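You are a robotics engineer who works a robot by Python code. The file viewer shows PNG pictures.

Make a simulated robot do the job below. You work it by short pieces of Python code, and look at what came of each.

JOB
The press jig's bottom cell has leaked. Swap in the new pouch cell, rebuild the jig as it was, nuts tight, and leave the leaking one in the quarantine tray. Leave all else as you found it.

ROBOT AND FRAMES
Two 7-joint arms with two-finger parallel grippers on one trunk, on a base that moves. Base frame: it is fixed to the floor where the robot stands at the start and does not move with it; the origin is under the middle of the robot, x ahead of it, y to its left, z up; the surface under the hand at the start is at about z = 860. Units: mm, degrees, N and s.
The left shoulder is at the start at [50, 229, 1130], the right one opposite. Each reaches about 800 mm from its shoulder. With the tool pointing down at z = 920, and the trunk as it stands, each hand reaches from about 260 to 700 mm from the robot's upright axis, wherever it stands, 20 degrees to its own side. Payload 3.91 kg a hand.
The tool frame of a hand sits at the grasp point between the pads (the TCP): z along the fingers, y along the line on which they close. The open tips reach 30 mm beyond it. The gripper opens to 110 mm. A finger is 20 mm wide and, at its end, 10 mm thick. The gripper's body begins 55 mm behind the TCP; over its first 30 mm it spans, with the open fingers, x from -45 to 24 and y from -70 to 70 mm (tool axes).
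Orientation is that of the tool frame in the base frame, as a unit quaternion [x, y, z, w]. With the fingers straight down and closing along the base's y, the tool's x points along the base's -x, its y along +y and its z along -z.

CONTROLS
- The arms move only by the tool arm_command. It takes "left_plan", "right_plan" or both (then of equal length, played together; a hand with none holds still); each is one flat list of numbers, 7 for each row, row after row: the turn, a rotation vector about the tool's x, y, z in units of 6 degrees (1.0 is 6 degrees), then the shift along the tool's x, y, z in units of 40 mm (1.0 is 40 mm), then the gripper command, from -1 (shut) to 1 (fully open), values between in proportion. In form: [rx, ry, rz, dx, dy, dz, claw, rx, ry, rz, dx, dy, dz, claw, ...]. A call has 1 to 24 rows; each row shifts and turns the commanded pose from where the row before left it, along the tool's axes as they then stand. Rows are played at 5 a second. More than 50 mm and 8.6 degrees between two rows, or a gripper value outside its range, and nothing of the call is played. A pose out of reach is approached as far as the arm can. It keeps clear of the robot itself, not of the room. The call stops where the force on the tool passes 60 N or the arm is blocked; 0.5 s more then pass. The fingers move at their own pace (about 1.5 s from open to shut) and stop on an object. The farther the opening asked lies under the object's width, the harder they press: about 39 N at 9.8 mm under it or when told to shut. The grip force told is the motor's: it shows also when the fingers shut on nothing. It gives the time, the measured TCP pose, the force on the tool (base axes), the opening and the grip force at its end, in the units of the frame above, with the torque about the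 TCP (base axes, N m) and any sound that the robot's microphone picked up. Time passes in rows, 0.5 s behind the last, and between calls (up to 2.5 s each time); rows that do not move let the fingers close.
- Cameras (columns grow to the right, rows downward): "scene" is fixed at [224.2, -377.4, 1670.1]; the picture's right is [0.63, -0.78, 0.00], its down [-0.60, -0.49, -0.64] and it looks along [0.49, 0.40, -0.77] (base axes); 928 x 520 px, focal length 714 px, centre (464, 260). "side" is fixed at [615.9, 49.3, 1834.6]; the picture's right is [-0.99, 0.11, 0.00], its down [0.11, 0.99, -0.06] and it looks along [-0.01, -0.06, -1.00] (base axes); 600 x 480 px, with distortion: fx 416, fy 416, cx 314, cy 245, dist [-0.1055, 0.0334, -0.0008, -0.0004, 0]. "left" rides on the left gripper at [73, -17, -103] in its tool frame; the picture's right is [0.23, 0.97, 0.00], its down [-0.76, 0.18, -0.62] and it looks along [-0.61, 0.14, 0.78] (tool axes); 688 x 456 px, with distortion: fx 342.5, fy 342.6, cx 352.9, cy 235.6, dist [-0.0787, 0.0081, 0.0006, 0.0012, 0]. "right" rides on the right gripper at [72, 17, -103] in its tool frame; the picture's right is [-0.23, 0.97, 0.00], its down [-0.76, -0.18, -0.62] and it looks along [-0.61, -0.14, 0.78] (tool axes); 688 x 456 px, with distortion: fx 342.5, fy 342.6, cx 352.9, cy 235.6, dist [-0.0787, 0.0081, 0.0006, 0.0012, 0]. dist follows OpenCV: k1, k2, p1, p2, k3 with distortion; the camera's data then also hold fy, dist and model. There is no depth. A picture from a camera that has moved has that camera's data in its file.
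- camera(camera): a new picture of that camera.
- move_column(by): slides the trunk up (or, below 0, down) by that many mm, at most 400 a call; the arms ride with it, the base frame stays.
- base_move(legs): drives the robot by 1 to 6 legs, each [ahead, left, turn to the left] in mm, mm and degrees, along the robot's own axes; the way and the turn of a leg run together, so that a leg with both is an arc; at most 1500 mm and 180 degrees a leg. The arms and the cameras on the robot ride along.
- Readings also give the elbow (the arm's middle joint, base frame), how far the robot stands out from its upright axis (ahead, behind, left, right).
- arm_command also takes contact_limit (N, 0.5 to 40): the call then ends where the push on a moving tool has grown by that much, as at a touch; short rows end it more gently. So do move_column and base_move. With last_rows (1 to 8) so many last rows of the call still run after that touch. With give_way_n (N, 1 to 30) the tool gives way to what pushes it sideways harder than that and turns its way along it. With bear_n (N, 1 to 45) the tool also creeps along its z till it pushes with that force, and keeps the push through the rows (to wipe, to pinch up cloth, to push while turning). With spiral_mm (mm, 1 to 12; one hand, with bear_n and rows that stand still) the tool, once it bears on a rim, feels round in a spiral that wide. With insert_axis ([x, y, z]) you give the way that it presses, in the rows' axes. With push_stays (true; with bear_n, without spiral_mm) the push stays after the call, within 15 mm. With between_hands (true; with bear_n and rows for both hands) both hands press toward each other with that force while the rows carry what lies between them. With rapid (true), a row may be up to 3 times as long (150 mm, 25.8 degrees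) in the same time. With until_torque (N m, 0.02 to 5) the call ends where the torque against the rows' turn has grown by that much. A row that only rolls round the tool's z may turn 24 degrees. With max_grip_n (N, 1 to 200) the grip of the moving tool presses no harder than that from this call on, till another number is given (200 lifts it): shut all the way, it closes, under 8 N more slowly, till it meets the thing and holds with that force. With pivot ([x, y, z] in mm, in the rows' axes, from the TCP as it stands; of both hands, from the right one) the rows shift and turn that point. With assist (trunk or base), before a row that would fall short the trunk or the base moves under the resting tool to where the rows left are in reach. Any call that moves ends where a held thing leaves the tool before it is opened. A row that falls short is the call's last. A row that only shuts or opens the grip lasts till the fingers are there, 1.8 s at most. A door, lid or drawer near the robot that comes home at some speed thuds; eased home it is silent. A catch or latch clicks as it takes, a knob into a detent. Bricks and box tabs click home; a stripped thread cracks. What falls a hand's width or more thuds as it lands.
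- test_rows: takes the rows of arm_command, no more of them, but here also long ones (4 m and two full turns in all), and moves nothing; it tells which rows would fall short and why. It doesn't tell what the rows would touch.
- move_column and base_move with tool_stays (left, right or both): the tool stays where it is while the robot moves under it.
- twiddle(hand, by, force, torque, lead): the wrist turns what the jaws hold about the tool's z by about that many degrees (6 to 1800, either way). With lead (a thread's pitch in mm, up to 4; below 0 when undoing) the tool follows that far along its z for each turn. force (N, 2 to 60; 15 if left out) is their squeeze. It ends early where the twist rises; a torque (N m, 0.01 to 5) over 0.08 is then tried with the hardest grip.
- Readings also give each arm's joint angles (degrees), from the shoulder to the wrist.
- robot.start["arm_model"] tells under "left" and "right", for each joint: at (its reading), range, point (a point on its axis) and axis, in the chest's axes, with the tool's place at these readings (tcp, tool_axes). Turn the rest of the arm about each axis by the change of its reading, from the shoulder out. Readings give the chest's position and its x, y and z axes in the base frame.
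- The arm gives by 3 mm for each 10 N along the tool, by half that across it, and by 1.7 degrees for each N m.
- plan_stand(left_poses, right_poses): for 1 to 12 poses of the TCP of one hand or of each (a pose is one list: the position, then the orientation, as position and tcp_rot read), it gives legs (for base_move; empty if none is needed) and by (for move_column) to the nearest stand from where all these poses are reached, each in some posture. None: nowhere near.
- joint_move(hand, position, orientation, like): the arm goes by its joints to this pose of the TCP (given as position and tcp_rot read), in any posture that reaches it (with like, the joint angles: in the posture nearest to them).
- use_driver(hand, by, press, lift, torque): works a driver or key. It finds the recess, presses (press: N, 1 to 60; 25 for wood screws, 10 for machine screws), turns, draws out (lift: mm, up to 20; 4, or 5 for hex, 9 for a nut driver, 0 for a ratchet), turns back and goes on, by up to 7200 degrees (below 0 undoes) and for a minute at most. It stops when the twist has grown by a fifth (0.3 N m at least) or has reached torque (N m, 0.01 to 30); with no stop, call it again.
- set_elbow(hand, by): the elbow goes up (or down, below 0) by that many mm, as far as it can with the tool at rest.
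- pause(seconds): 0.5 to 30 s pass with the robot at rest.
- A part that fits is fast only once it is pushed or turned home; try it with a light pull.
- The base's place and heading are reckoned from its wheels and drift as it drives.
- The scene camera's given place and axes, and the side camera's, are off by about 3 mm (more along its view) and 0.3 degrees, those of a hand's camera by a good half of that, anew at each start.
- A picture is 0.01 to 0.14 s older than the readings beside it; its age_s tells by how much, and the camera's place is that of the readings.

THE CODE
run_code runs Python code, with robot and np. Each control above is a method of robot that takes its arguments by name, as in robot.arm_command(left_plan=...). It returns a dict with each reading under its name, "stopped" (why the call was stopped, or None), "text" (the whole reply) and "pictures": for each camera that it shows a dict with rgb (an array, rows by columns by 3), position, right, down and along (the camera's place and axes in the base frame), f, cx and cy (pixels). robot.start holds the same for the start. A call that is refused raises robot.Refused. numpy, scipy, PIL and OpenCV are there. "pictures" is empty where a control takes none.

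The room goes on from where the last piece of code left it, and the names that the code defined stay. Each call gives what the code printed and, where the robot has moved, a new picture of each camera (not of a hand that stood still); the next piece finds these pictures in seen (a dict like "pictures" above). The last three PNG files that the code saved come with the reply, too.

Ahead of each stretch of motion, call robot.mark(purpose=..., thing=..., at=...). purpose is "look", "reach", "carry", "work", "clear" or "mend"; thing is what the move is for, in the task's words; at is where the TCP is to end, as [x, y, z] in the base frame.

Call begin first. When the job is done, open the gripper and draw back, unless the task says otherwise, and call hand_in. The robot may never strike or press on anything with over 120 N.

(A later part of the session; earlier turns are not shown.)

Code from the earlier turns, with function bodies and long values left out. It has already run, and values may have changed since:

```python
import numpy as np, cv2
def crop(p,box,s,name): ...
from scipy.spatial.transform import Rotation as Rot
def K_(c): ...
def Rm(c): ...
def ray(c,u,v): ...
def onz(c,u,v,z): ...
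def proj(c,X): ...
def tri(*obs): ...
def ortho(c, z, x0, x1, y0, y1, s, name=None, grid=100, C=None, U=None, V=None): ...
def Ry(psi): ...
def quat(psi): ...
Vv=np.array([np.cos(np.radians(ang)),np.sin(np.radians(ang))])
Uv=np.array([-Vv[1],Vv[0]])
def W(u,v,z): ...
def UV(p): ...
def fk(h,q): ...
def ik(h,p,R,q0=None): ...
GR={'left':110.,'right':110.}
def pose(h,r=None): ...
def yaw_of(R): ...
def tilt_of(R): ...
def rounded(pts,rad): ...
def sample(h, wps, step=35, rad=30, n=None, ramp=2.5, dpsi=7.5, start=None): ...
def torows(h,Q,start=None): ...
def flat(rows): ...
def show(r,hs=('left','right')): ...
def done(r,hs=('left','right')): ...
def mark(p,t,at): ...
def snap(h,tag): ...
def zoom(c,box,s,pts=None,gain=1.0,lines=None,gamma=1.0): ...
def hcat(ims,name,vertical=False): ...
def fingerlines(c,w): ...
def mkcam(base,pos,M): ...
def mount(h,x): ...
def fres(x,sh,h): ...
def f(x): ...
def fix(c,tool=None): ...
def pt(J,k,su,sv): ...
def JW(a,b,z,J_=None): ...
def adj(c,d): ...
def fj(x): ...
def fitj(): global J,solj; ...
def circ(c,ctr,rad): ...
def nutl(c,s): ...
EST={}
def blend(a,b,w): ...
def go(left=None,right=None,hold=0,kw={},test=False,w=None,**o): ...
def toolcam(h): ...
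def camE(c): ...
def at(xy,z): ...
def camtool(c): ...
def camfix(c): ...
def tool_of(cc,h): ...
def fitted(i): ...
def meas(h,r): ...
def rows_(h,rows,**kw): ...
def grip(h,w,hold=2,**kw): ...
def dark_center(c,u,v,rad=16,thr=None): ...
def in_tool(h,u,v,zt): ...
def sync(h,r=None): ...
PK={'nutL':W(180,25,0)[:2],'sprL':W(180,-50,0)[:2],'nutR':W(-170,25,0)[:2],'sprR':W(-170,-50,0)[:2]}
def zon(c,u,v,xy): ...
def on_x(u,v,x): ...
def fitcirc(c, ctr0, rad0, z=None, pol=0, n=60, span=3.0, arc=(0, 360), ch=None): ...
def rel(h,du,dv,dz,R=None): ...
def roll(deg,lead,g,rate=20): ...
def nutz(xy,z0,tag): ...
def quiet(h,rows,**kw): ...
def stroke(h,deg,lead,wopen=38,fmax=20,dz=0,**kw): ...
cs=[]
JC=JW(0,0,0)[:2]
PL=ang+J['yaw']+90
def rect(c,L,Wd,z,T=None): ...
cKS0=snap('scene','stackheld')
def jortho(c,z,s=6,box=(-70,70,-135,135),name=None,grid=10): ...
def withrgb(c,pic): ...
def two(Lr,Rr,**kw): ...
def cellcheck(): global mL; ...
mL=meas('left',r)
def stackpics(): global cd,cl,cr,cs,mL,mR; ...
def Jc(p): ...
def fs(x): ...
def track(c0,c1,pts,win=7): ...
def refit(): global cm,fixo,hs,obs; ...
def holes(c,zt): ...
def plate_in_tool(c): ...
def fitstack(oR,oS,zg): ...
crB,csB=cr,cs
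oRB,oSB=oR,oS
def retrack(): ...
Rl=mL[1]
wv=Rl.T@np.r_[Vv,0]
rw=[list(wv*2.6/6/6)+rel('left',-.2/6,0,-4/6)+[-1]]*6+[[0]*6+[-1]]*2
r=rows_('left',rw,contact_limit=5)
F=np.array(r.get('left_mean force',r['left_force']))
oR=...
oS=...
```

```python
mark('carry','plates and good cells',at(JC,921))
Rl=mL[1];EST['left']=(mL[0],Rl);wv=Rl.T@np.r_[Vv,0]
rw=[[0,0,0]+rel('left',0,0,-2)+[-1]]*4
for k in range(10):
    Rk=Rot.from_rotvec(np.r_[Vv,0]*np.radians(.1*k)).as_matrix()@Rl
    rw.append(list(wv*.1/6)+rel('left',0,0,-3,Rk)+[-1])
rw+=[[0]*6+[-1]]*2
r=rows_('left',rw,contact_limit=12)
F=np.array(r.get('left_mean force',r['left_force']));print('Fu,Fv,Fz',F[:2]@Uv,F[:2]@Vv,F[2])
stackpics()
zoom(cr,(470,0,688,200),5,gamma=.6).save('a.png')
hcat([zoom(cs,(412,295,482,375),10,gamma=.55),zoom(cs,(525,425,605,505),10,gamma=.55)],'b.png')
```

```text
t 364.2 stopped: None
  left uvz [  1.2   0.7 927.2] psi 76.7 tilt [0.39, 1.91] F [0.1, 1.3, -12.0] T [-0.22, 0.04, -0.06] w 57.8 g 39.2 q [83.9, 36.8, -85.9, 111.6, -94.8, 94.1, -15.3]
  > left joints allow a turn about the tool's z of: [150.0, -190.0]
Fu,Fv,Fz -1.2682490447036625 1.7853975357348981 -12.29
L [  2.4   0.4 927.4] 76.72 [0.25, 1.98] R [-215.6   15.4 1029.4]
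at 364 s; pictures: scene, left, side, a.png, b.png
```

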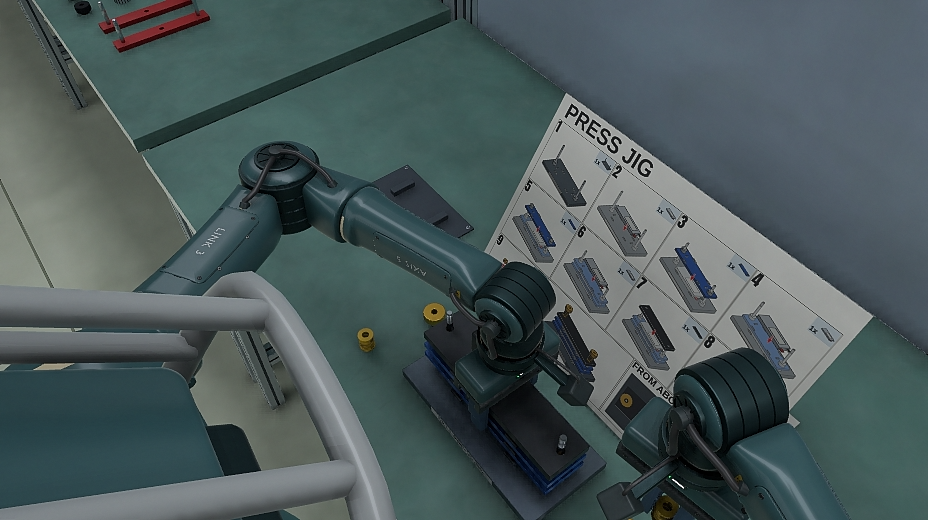

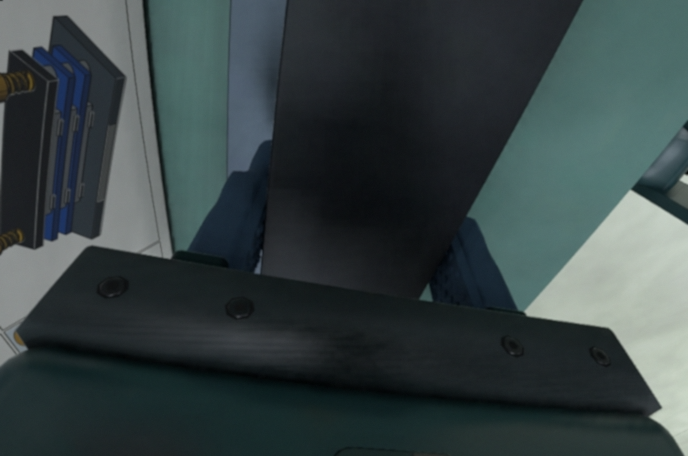

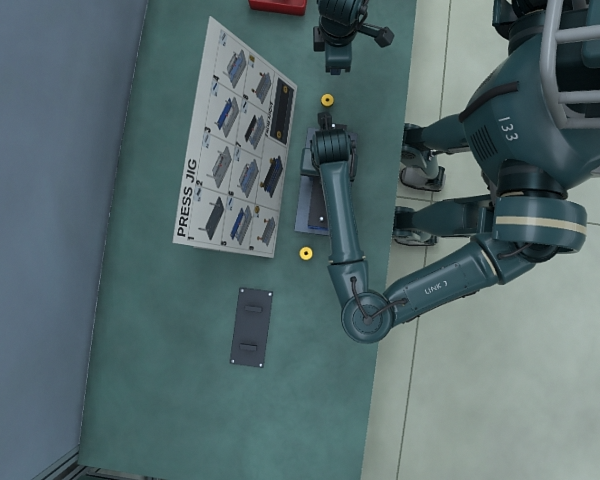

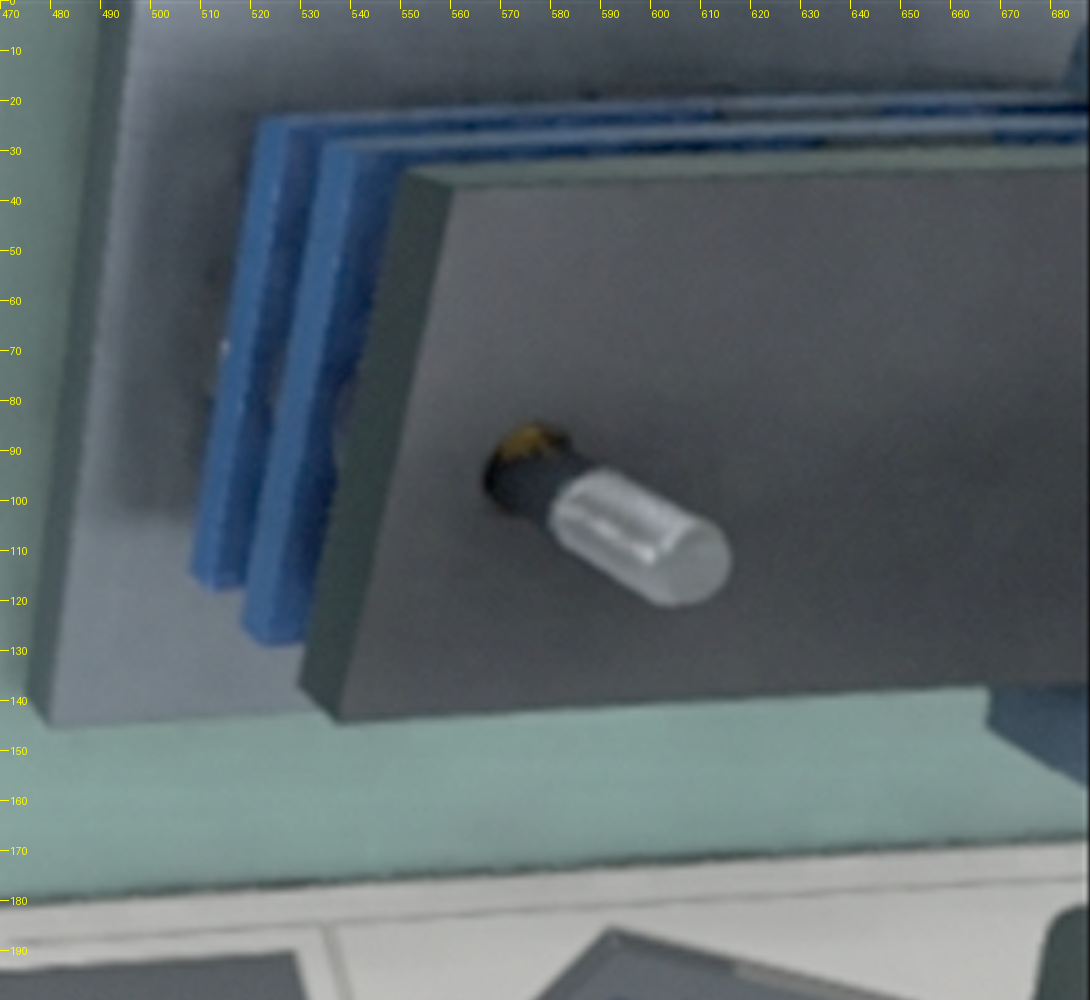

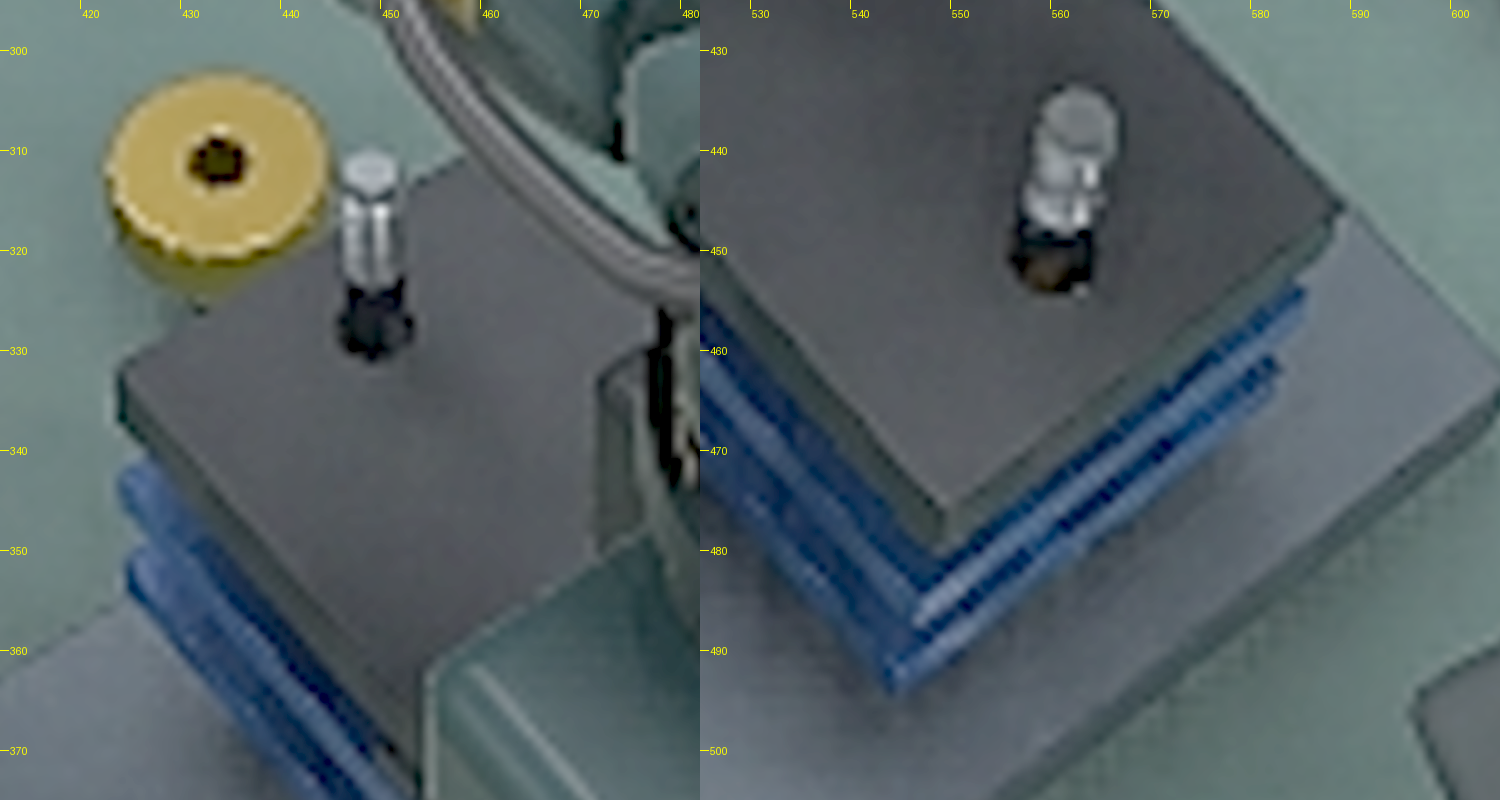

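```python
EST['left']=(mL[0],mL[1])
rw=[[0,0,0]+rel('left',0,.3,-1.8)+[-1]]*3+[[0,0,0]+rel('left',0,0,-1.5)+[-1]]*4
r=rows_('left',rw,contact_limit=16)
stackpics()
hcat([zoom(x,(395,290,615,520),4,gamma=.7) for x in (cKS0,cs)],'a.png')
```

```text
t 365.9 stopped: None
  left uvz [  2.3   3.  921.3] psi 76.8 tilt [0.38, 1.91] F [-1.3, 2.5, 0.6] T [0.09, 0.08, 0.03] w 57.8 g 38.7 q [83.2, 36.7, -86.4, 111.3, -95.8, 93.6, -15.4]
  > left joints allow a turn about the tool's z of: [150.0, -190.0]
L [  3.2   2.7 922.4] 76.74 [0.43, 2.05] R [-214.6   14.3 1030.1]
at 366 s; pictures: scene, left, side, a.png
```

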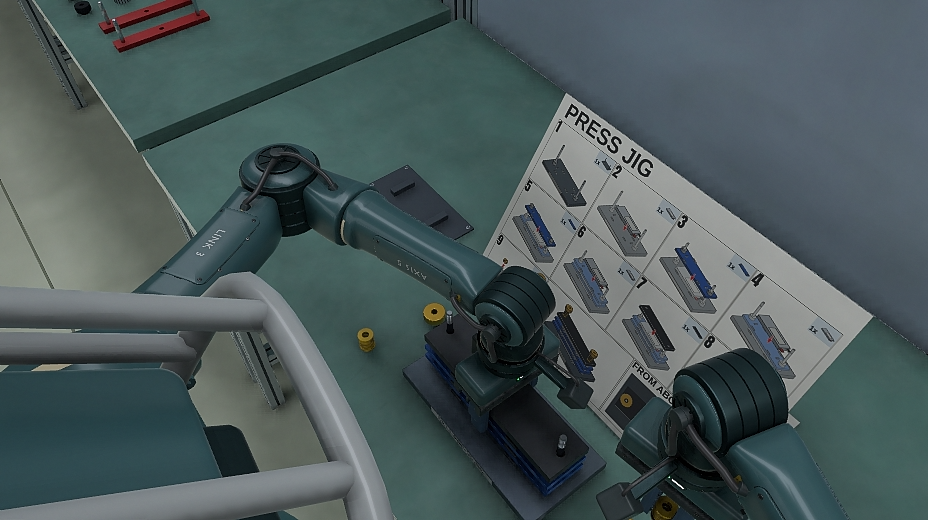

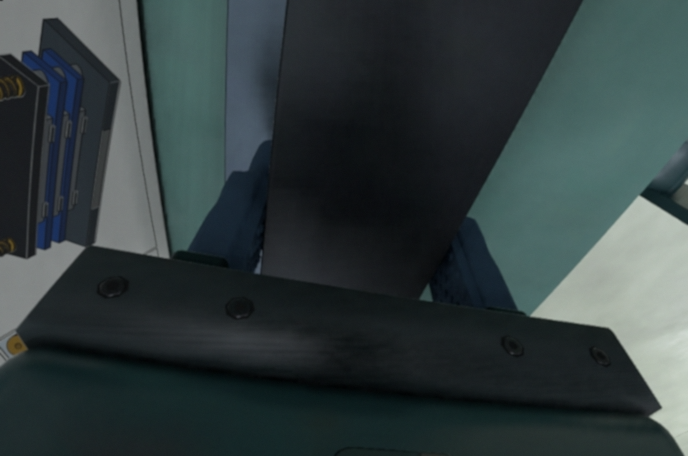

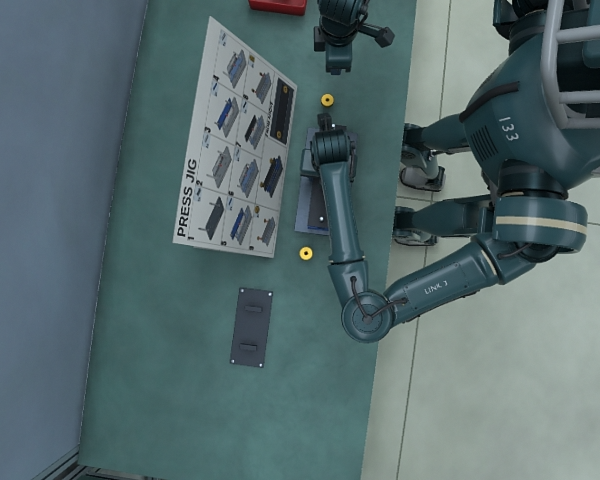

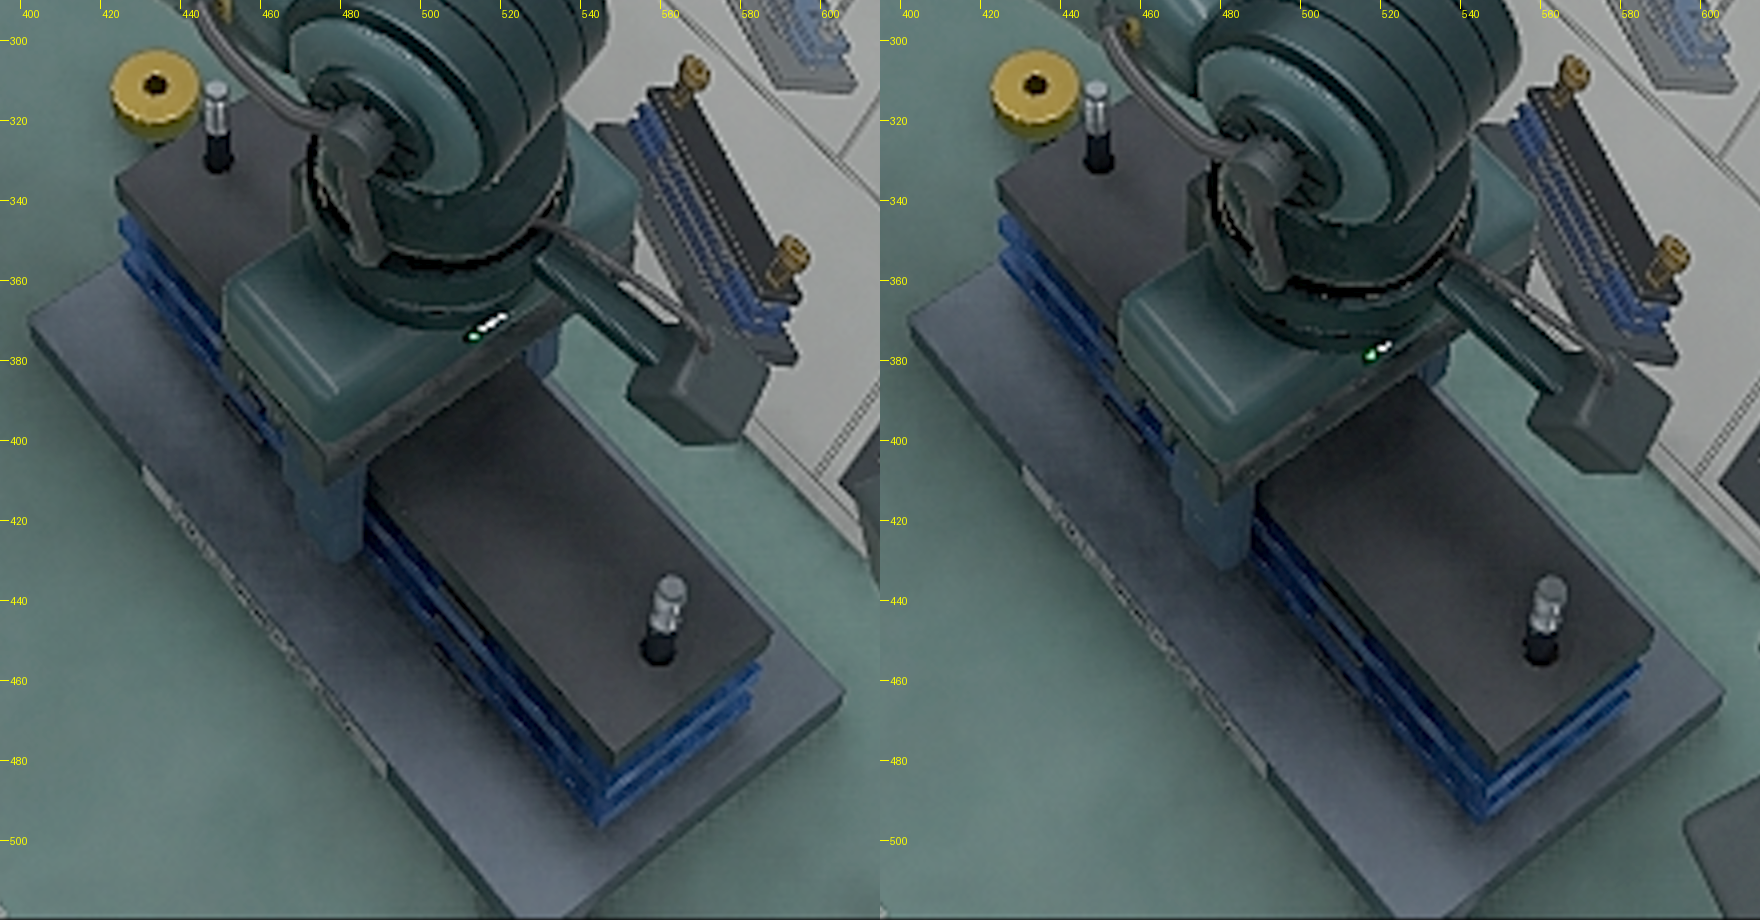

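```python
mark('clear','plates and good cells',at(JC,1025))
r=grip('left',72,hold=0)
m=meas('left',r);print(UV(m[0]),tilt_of(m[1]))
EST['left']=(at(m[0],min(m[0][2],918)),m[1])
sync('right');EST['right']=blend((W(-215,15,1030),Ry(-5)),EST['right'],.3)
NR=JW(-100.3,0,0)[:2];NL=JW(100.3,0,0)[:2]
mark('carry','right spring',at(NR,975))
r=go(left=[(at(JC,1028),PL,72),(W(170,-55,1028),PL,40),(at(PK['sprL'],975),PL,36),(at(PK['sprL'],896),PL,34)],right=[(W(-200,13,1030),-5,0),(at(NR,1030),-13.3,0),(at(NR,1019),-13.3,0)],step=30,rad=25,ramp=3,w=.3)
cl=snap('left','atspr2');cr=snap('right','sprhover');cs=snap('scene','sprhover');mL=meas('left',r);mR=meas('right',r);print(UV(mL[0]),UV(mR[0]))
cm=fix(cl,mL);b,rb=fitcirc(cm,at(PK['sprL'],885),10.5,span=3.5,ch=[1,0,-1],pol=-1);print('left spring',UV(b),rb)
a=zoom(cm,(280,120,430,290),5,lines=[circ(cm,at(b,z),rad) for z,rad in((860,10.5),(885,10.5))],gamma=.7)
cm=fix(cr,mR)
hcat([a,zoom(cm,(290,80,430,250),5,lines=[circ(cm,at(NR,z),rad) for z,rad in((939.6,4),(958,4),(978,4))],gamma=.6)],'a.png')
zoom(cm,(250,0,688,260),3,lines=rect(cm,115,28.6,939.6)+rect(cm,124.9,59.4,875),gamma=.6).save('b.png')
```

```text
t 367.6 stopped: None
  left uvz [  3.4   1.4 921.8] psi 76.7 tilt [0.32, 2.0] F [-0.6, 0.1, -0.6] T [0.03, 0.06, 0.01] w 72.2 g 0.0 q [83.2, 36.8, -86.3, 111.4, -95.6, 93.7, -15.4]
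  > left joints allow a turn about the tool's z of: [150.0, -190.0]
[  2.7   1.7 922. ] [0.3 2. ]
t 372.3 stopped: None
  left uvz [198.7 -68.6 893.4] psi 76.6 tilt [0.14, -0.18] F [0.0, -0.6, -0.5] T [-0.02, 0.02, 0.01] w 34.0 g 0.1 q [75.6, 79.0, -86.0, 127.2, -98.4, 83.4, -41.4]
  right uvz [ -93.5    2.6 1017.9] psi -13.3 tilt [-0.31, 0.27] F [0.0, 0.3, -1.2] T [0.01, -0.01, 0.04] w 19.5 g 10.2 q [96.1, 10.7, -84.3, 93.4, -83.3, 96.4, -96.8]
  > left joints allow a turn about the tool's z of: [130.0, -210.0]
  > right joints allow a turn about the tool's z of: [310.0, -70.0]
   left rows 17 meas-target [ 0.2  1.1 -2.5] tcp-target [-1.2  1.3 -2.6] rot [-0.07, -0.12, -0.18]
   right rows 17 meas-target [ 0.8  0.4 -0.4] tcp-target [ 0.9  0.4 -1.1] rot [0.02, 0.3, -0.04]
[200.1 -68.8 893.5] [ -93.5    2.6 1018.6]
left spring [198.9 -70.9 885. ] 10.470988241877881
at 372 s; pictures: scene, right, left, side, a.png, b.png
```

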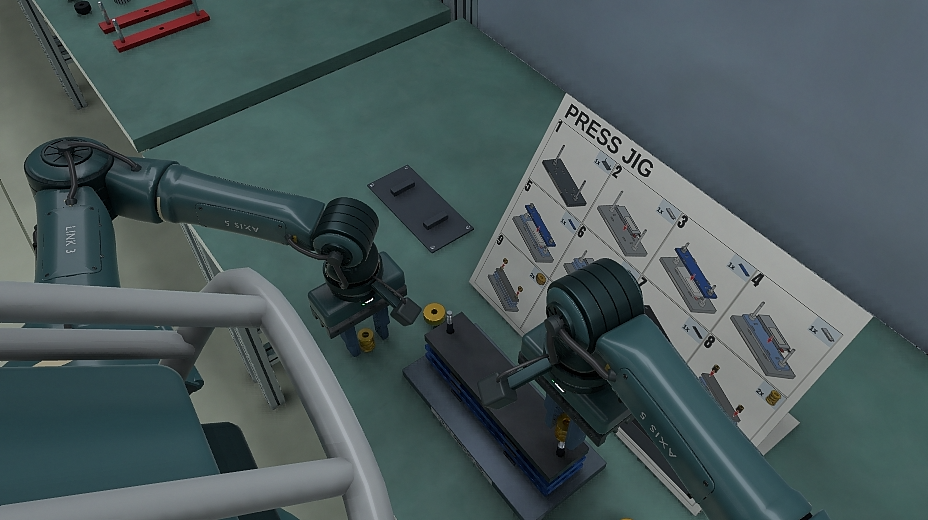

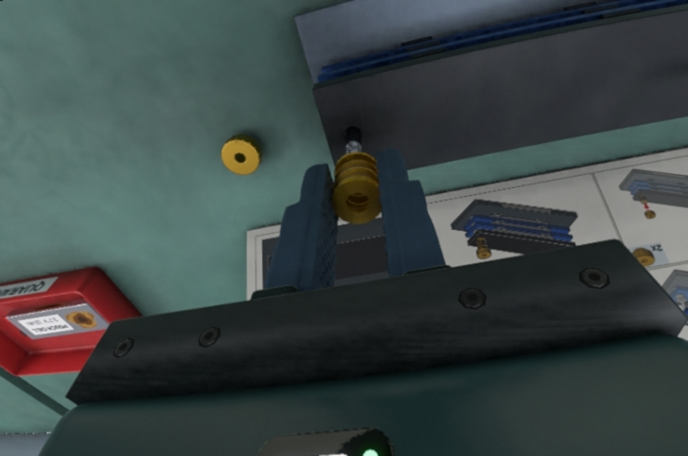

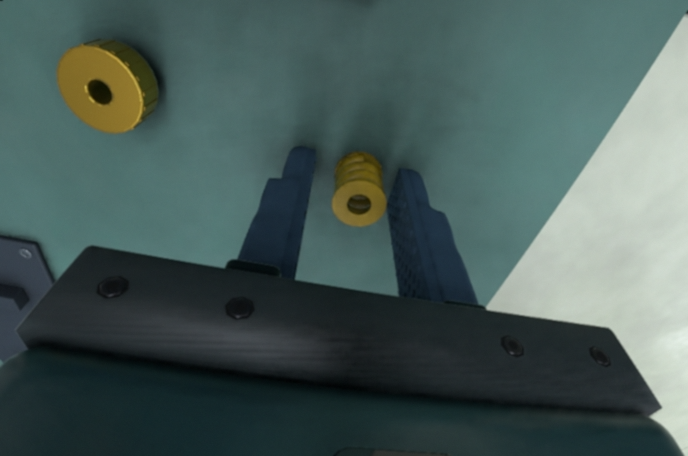

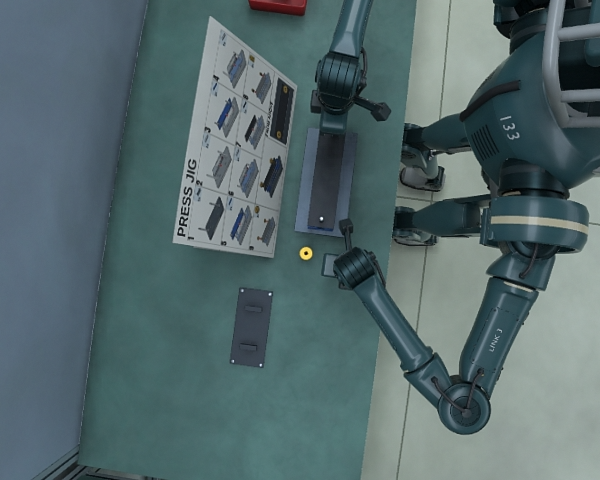

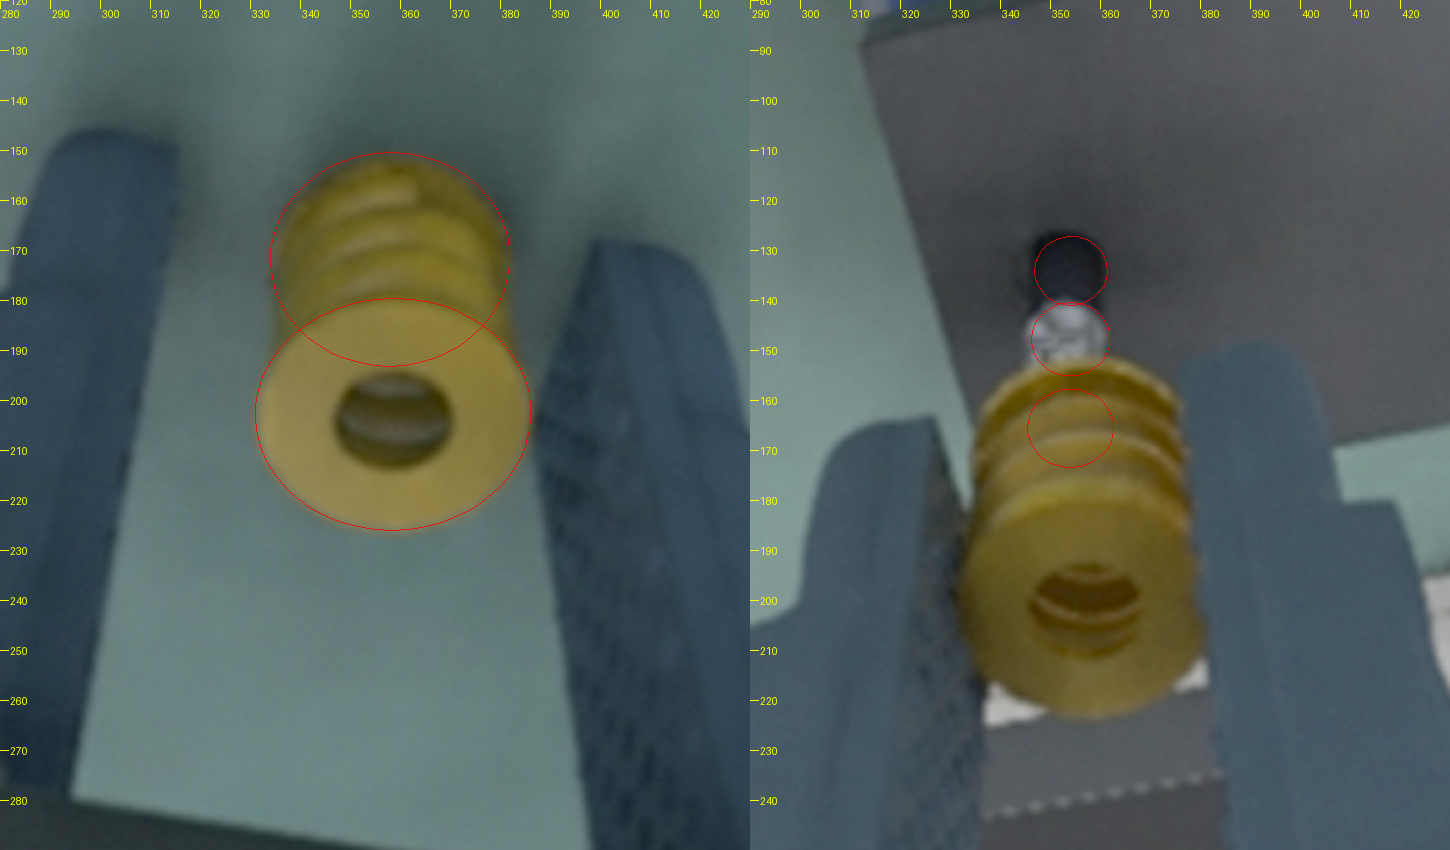

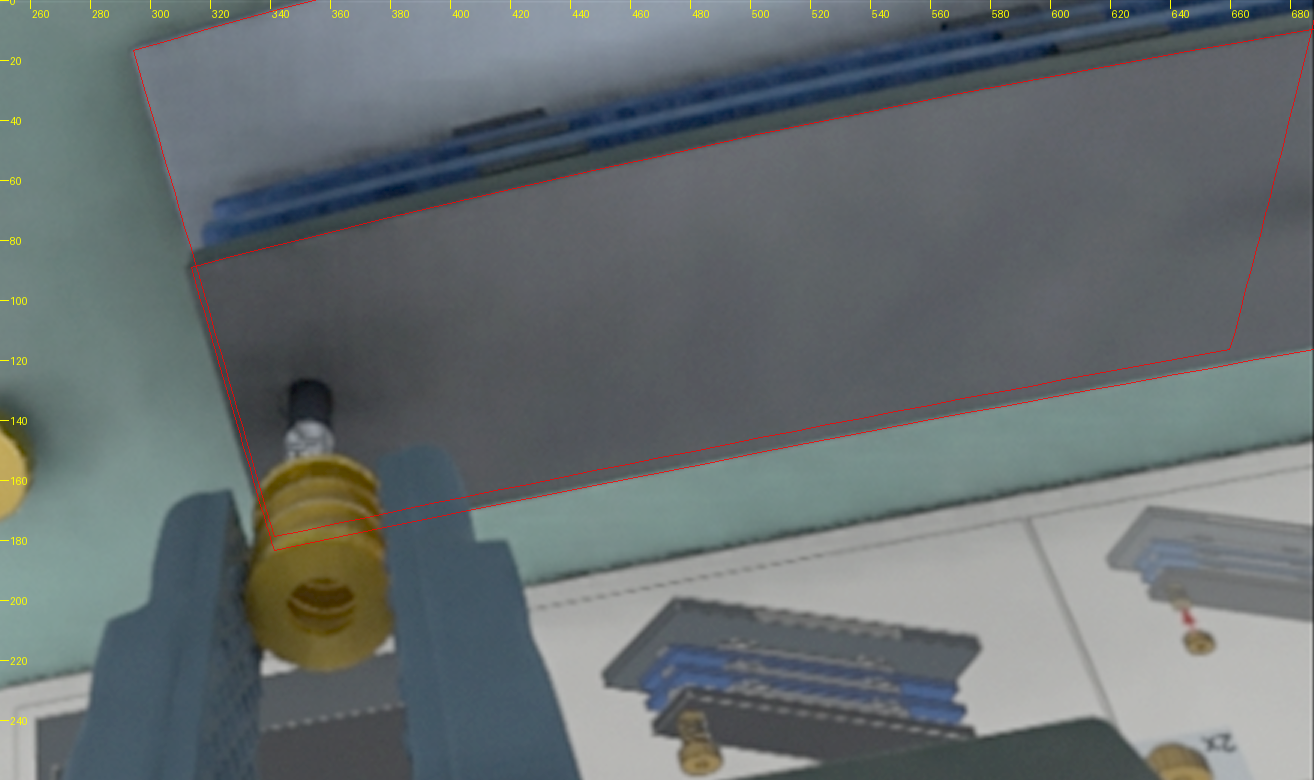

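```python
sp=onz(cm,356.8,202.3,mR[0][2]-10.3)+mR[1][:,2]*25;po=onz(cm,353.3,147.6,958)
d=UV(po)-UV(sp);print(UV(sp),UV(po),d)
EST['right']=mR
r=rows_('right',[[0,0,0]+rel('right',d[0]*.7/2,d[1]*.7/2,-1.5)+[-1]]*2,max_grip_n=22)
r=rows_('right',[[0]*6+[-1]]*4,bear_n=6,spiral_mm=2.5)
cr=snap('right','spron');mR=meas('right',r);print(UV(mR[0]))
zoom(cr,(290,110,430,260),6,gamma=.6).save('a.png')
```

```text
[-93.5   2.9 983.3] [-94.8   1.9 958. ] [ -1.3  -1.  -25.3]
t 373.1 stopped: None
  right uvz [ -95.2    2.5 1015. ] psi -13.3 tilt [-0.31, 0.27] F [0.9, 0.3, 0.1] T [-0.01, 0.02, 0.02] w 18.8 g 22.9 q [95.7, 11.1, -84.5, 94.0, -83.6, 96.1, -96.8]
  > right joints allow a turn about the tool's z of: [270.0, -70.0]
t 386.5 stopped: stopped in row 4 (right hand): it sank and bears again, or is held from two sides; the commanded pose is now the measured one
  right uvz [-93.3   1.8 975.7] psi -14.1 tilt [-0.38, -0.3] F [-2.3, -2.4, 2.6] T [-0.06, -0.02, 0.03] w 18.8 g 21.6 q [92.2, 10.9, -87.5, 94.7, -87.4, 93.1, -95.4]
  > right joints allow a turn about the tool's z of: [270.0, -70.0]
  > the right tool went since the first touch: [0.2, 1.2, 0.0]
  > stopped in row 4 (right hand): it sank and bears again, or is held from two sides; the commanded pose is now the measured one
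[-92.9   1.7 975.9]
at 386 s; pictures: scene, right, side, a.png
```

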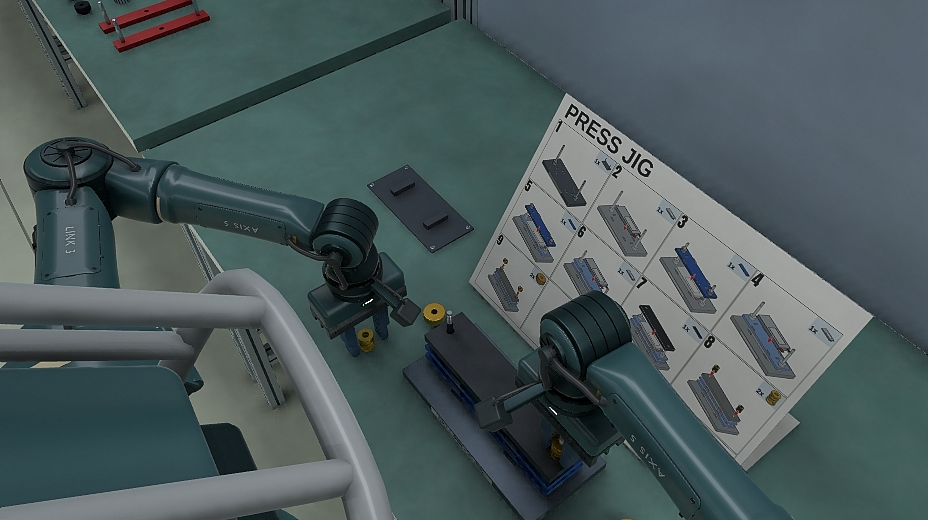

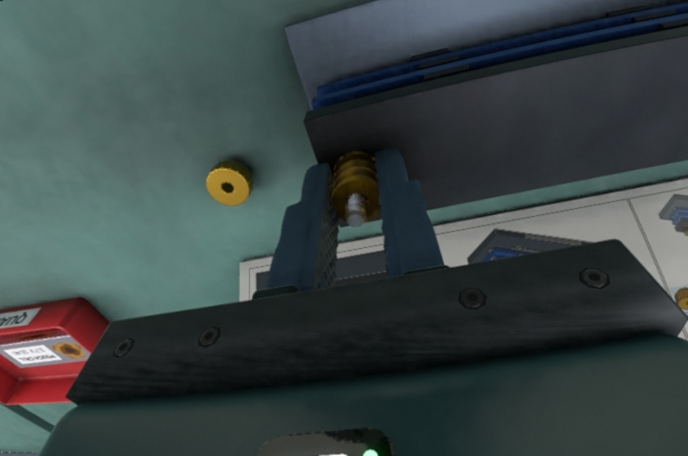

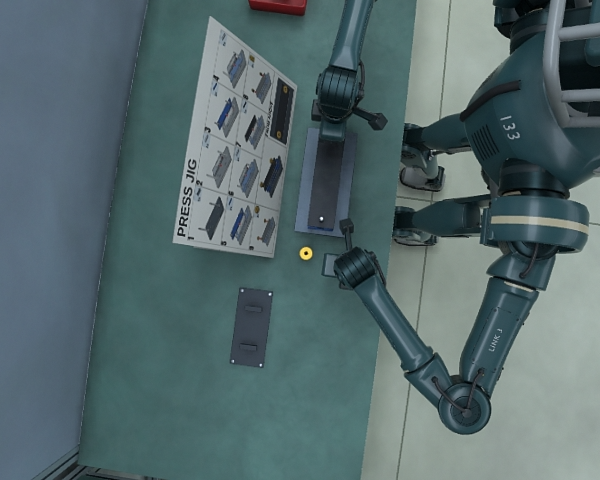

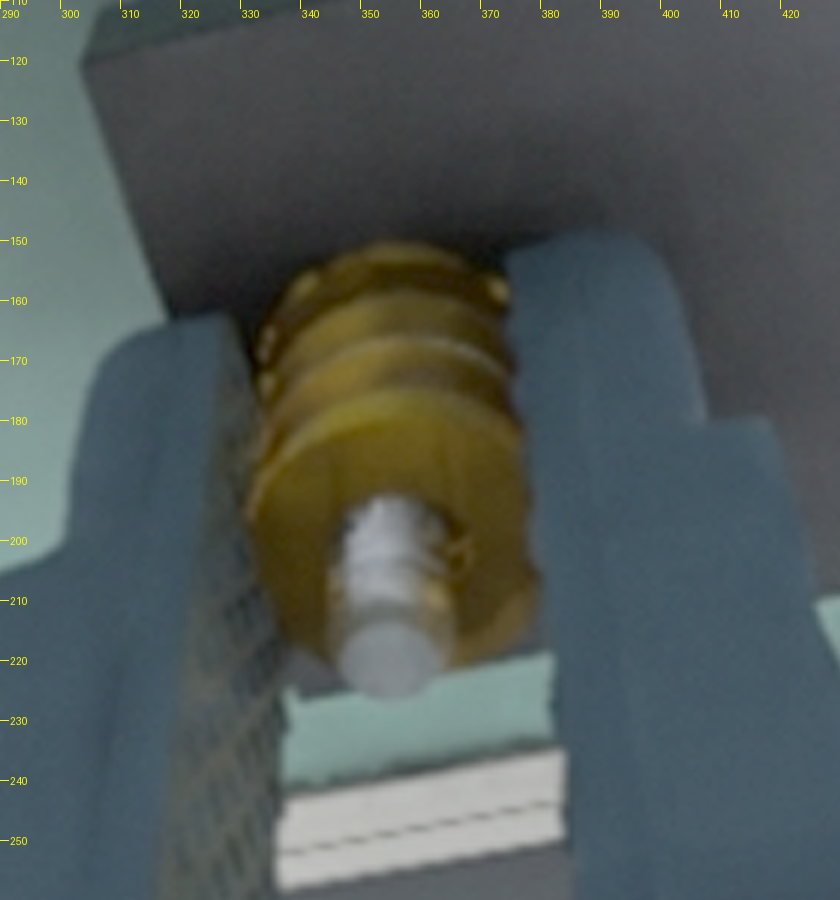

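```python
EST['left']=blend(EST['left'],mL,.5)
mark('reach','left spring',at(PK['sprL'],894))
robot.arm_command(left_plan=flat([[0,0,0]+rel('left',-.7,-1.3,.3)+[27/55-1]]),right_plan=flat([[0]*6+[34/55-1]]));GR['right']=34
r=grip('left',0,hold=2,max_grip_n=15)
cl=snap('left','sprheld2');mL=meas('left',r);mR=meas('right',r);print(UV(mL[0]),dark_center(cl,354,202,14));zsL=mL[0][2]-885
EST['left']=(mL[0],EST['left'][1]);EST['right']=mR
mark('carry','left spring',at(NL,975))
r=go(left=[(at(mL[0],1030),PL,0),(at(NL,1030),PL,0),(at(NL,1017),PL,0)],right=[(at(NR,1028),-13.3,34),(at(PK['nutR'],1028),0,44),(at(PK['nutR'],896.5),12,42)],step=28,rad=30,ramp=3,w=.3)
cl=snap('left','sprhover');cr=snap('right','atnut2');mL=meas('left',r);mR=meas('right',r);print(UV(mL[0]),UV(mR[0]))
cm=fix(cr,mR);b,rb=fitcirc(cm,at(PK['nutR'],878),4.2,span=3,ch=[1,0,0],pol=1);print('right nut',UV(b),rb)
a=zoom(cm,(280,120,430,290),5,lines=[circ(cm,at(b,z),rad) for z,rad in((878,15),(878,4.2))],gamma=.7)
cm=fix(cl,mL)
hcat([a,zoom(cm,(290,80,430,250),5,lines=[circ(cm,at(NL,z),rad) for z,rad in((939.6,4),(958,4),(978,4))],gamma=.6)],'a.png')
zoom(cm,(230,0,530,200),4,lines=rect(cm,115,28.6,939.6)+rect(cm,124.9,59.4,875),gamma=.6).save('b.png')
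```

```text
t 388.9 stopped: None
  left uvz [198.5 -68.8 893. ] psi 76.6 tilt [0.14, -0.18] F [-1.2, -0.3, 0.5] T [-0.01, -0.01, -0.02] w 20.3 g 13.4 q [75.5, 79.1, -86.1, 127.5, -98.6, 83.4, -41.1]
  > left joints allow a turn about the tool's z of: [130.0, -210.0]
[199.3 -69.2 893.8] (np.float64(353.1470196470196), np.float64(206.001332001332))
t 391.8 stopped: None
  left uvz [ 104.3    1.1 1017.5] psi 76.6 tilt [0.14, -0.18] F [-0.5, 1.1, -0.6] T [0.01, -0.01, -0.04] w 20.3 g 13.0 q [90.5, 54.2, -76.0, 114.1, -83.9, 102.8, -29.3]
  right uvz [-187.3   25.5  896.2] psi 11.7 tilt [-0.23, -0.02] F [-0.4, -0.1, 0.0] T [-0.01, 0.01, 0.0] w 42.8 g 0.0 q [83.3, 26.9, -89.9, 101.2, -96.2, 88.5, -131.0]
  > left joints allow a turn about the tool's z of: [140.0, -200.0]
  > right joints allow a turn about the tool's z of: [310.0, -40.0]
   left rows 12 meas-target [-1.4 -0.3  0.3] tcp-target [-1.9 -0.3  0.5] rot [-0.05, -0.19, -0.17]
   right rows 12 meas-target [1.8 0.9 0.1] tcp-target [ 2.4  0.4 -0.3] rot [-0.1, 0.19, -0.17]
[ 104.8    1.1 1017.3] [-187.9   26.   896.6]
right nut [-190.    24.4  878. ] 4.233090336057757
at 392 s; pictures: scene, right, left, side, a.png, b.png
```

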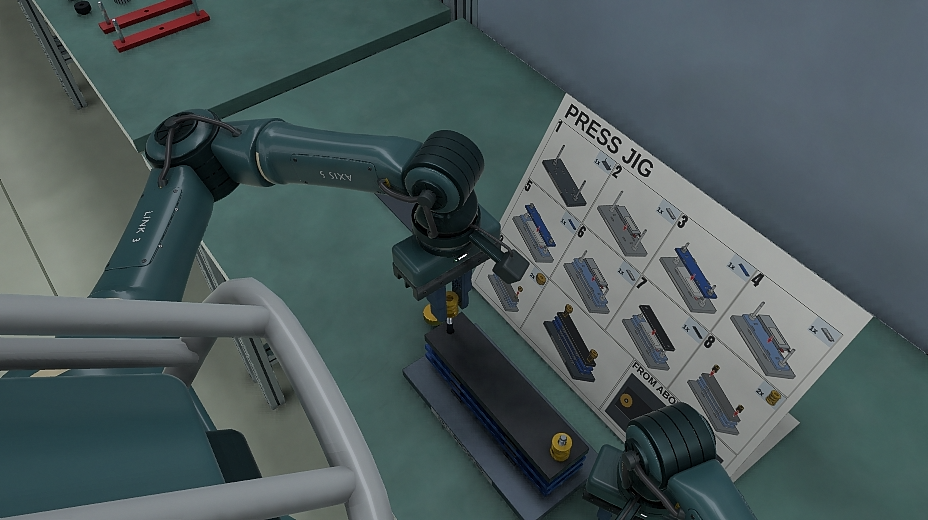

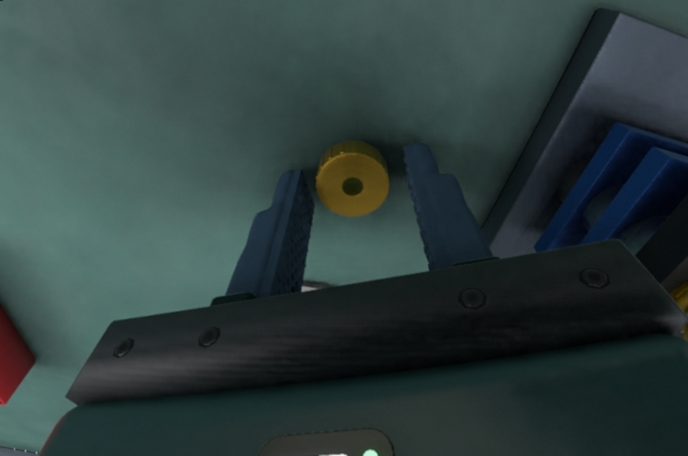

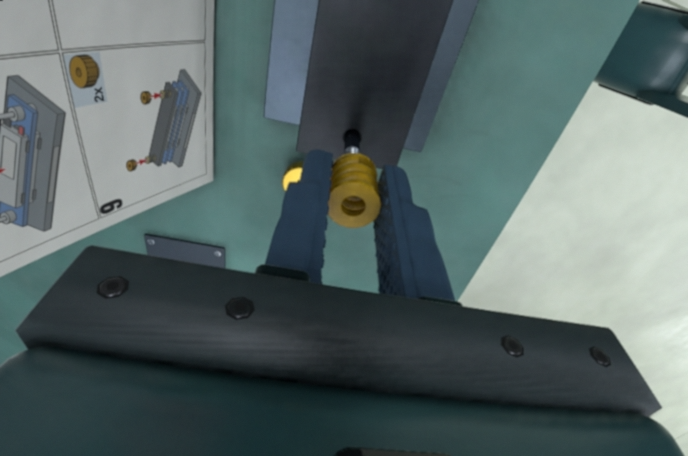

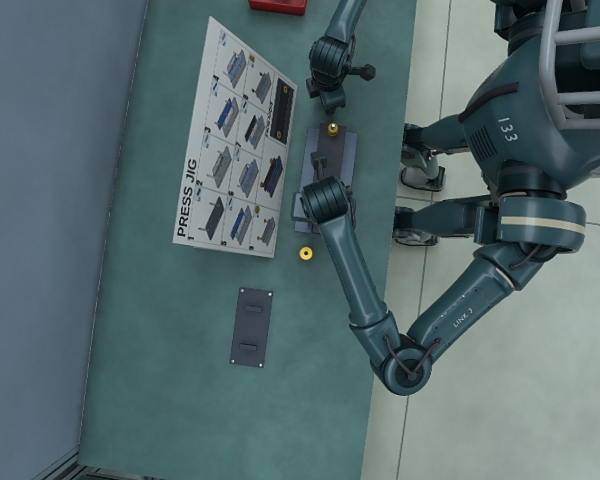

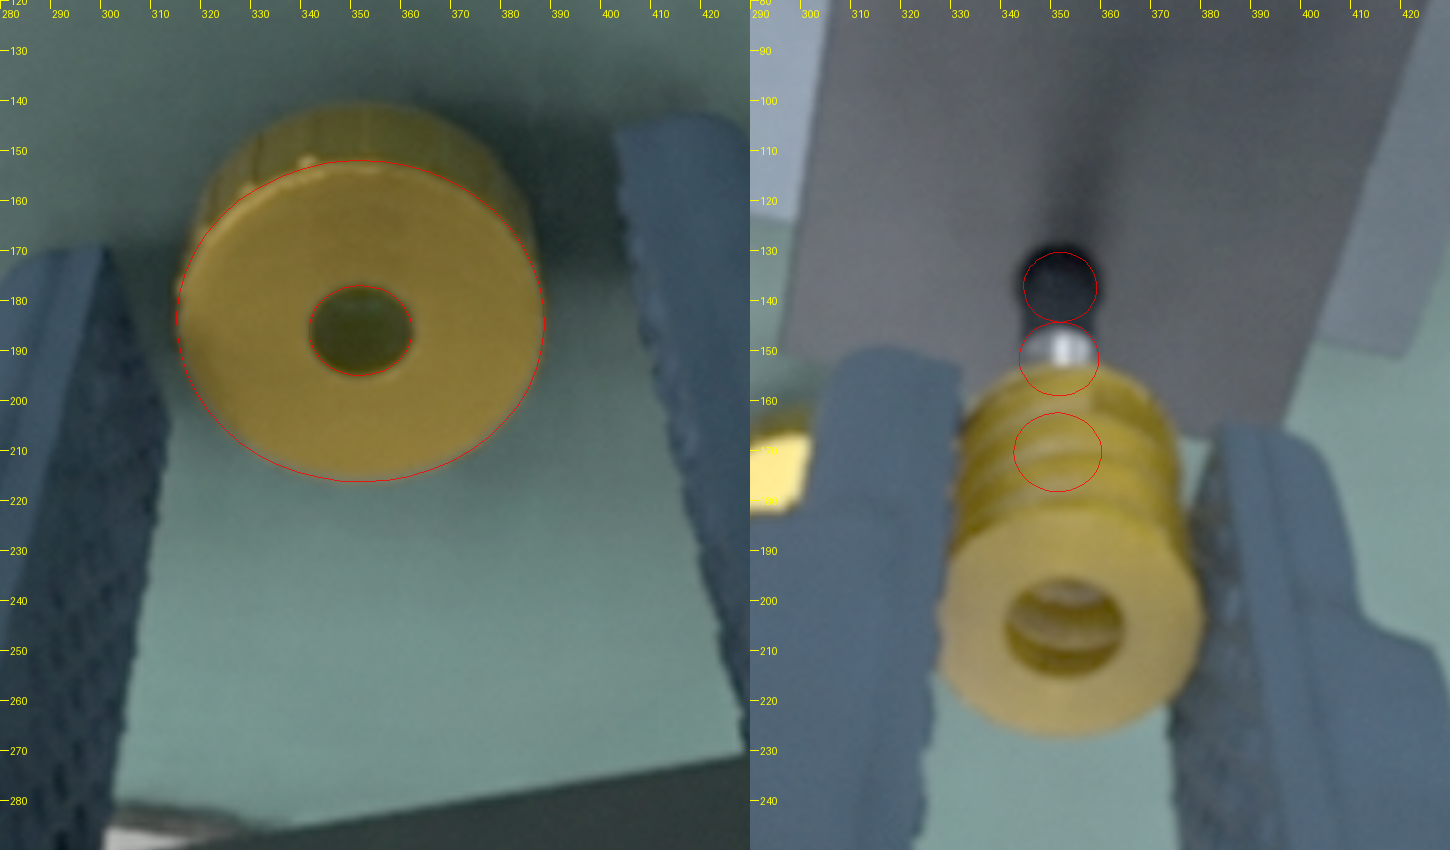

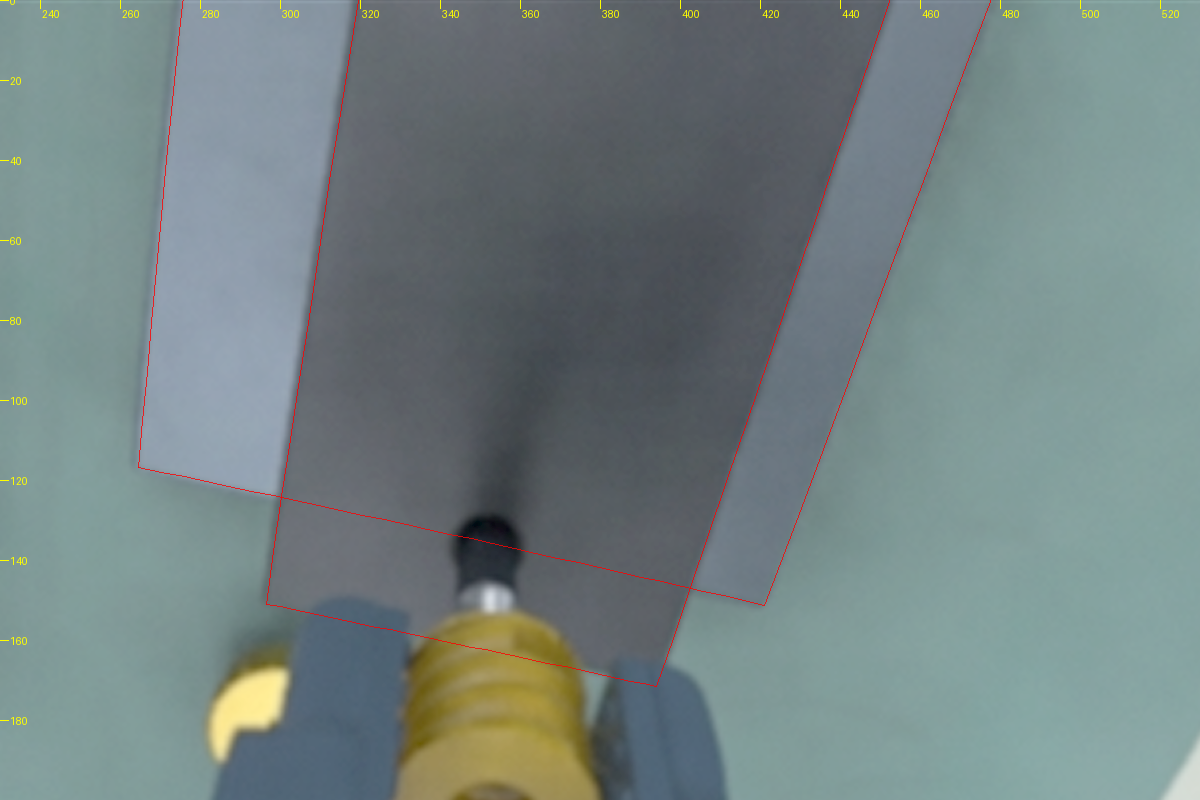

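```python
sp=onz(cm,353,205.3,mL[0][2]-zsL)+mL[1][:,2]*25;po=onz(cm,351.6,152.2,958)
d=UV(po)-UV(sp);print(zsL,UV(sp),UV(po),d)
EST['left']=mL;EST['right']=mR
r=two([[0,0,0]+rel('left',d[0]*.7/2,d[1]*.7/2,-1)+[-1]]*2,[[0,0,0]+rel('right',-1.6/2,-1.2/2,-.5)+[35/55-1]]*2)
cl=snap('left','sprhover');cr=snap('right','atnut3');mL=meas('left',r);mR=meas('right',r)
cm=fix(cr,mR);b,rb=fitcirc(cm,at(PK['nutR'],878),4.2,span=3,ch=[1,0,0],pol=1);print('right nut',UV(b)-UV(mR[0]))
cm=fix(cl,mL);print(UV(mL[0]))
r=rows_('left',[[0,0,0]+rel('left',0,0,-2)+[-1]]*4+[[0,0,0]+rel('left',0,0,-4.5)+[-1]]*7+[[0,0,0]+rel('left',0,0,-2)+[-1]]*4,contact_limit=5)
cl=snap('left','spron');zoom(cl,(290,110,430,260),6,gamma=.6).save('a.png')
```

```text
8.789315685710335 [104.9   1.  983.5] [106.4   1.4 958. ] [  1.5   0.5 -25.5]
t 392.6 stopped: None
  left uvz [ 108.2    1.7 1014.9] psi 76.6 tilt [0.14, -0.18] F [0.7, 0.3, -1.0] T [0.0, 0.02, -0.02] w 20.3 g 13.8 q [90.2, 54.6, -76.1, 114.1, -84.2, 102.6, -29.7]
  right uvz [-190.3   23.9  895.7] psi 11.8 tilt [-0.23, -0.02] F [0.0, 0.5, 0.1] T [-0.02, -0.01, 0.0] w 34.7 g 0.0 q [83.2, 27.4, -89.9, 101.8, -96.3, 88.4, -130.8]
  > left joints allow a turn about the tool's z of: [140.0, -200.0]
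  > right joints allow a turn about the tool's z of: [310.0, -40.0]
right nut [  0.    0.2 -17.7]
[ 108.6    1.6 1014.7]
t 394.9 stopped: stopped in row 9 (left hand): the force on the tool changed by as much as was asked; the commanded pose now lies on the row's line, as far along as the tool got
  left uvz [106.2   1.7 993.5] psi 76.6 tilt [0.14, -0.18] F [1.1, -0.6, 0.8] T [-0.01, 0.01, -0.04] w 20.3 g 13.6 q [87.7, 55.2, -77.1, 115.2, -86.6, 100.3, -29.8]
  > left joints allow a turn about the tool's z of: [140.0, -200.0]
  > stopped in row 9 (left hand): the force on the tool changed by as much as was asked; the commanded pose now lies on the row's line, as far along as the tool got
at 395 s; pictures: scene, right, left, side, a.png
```

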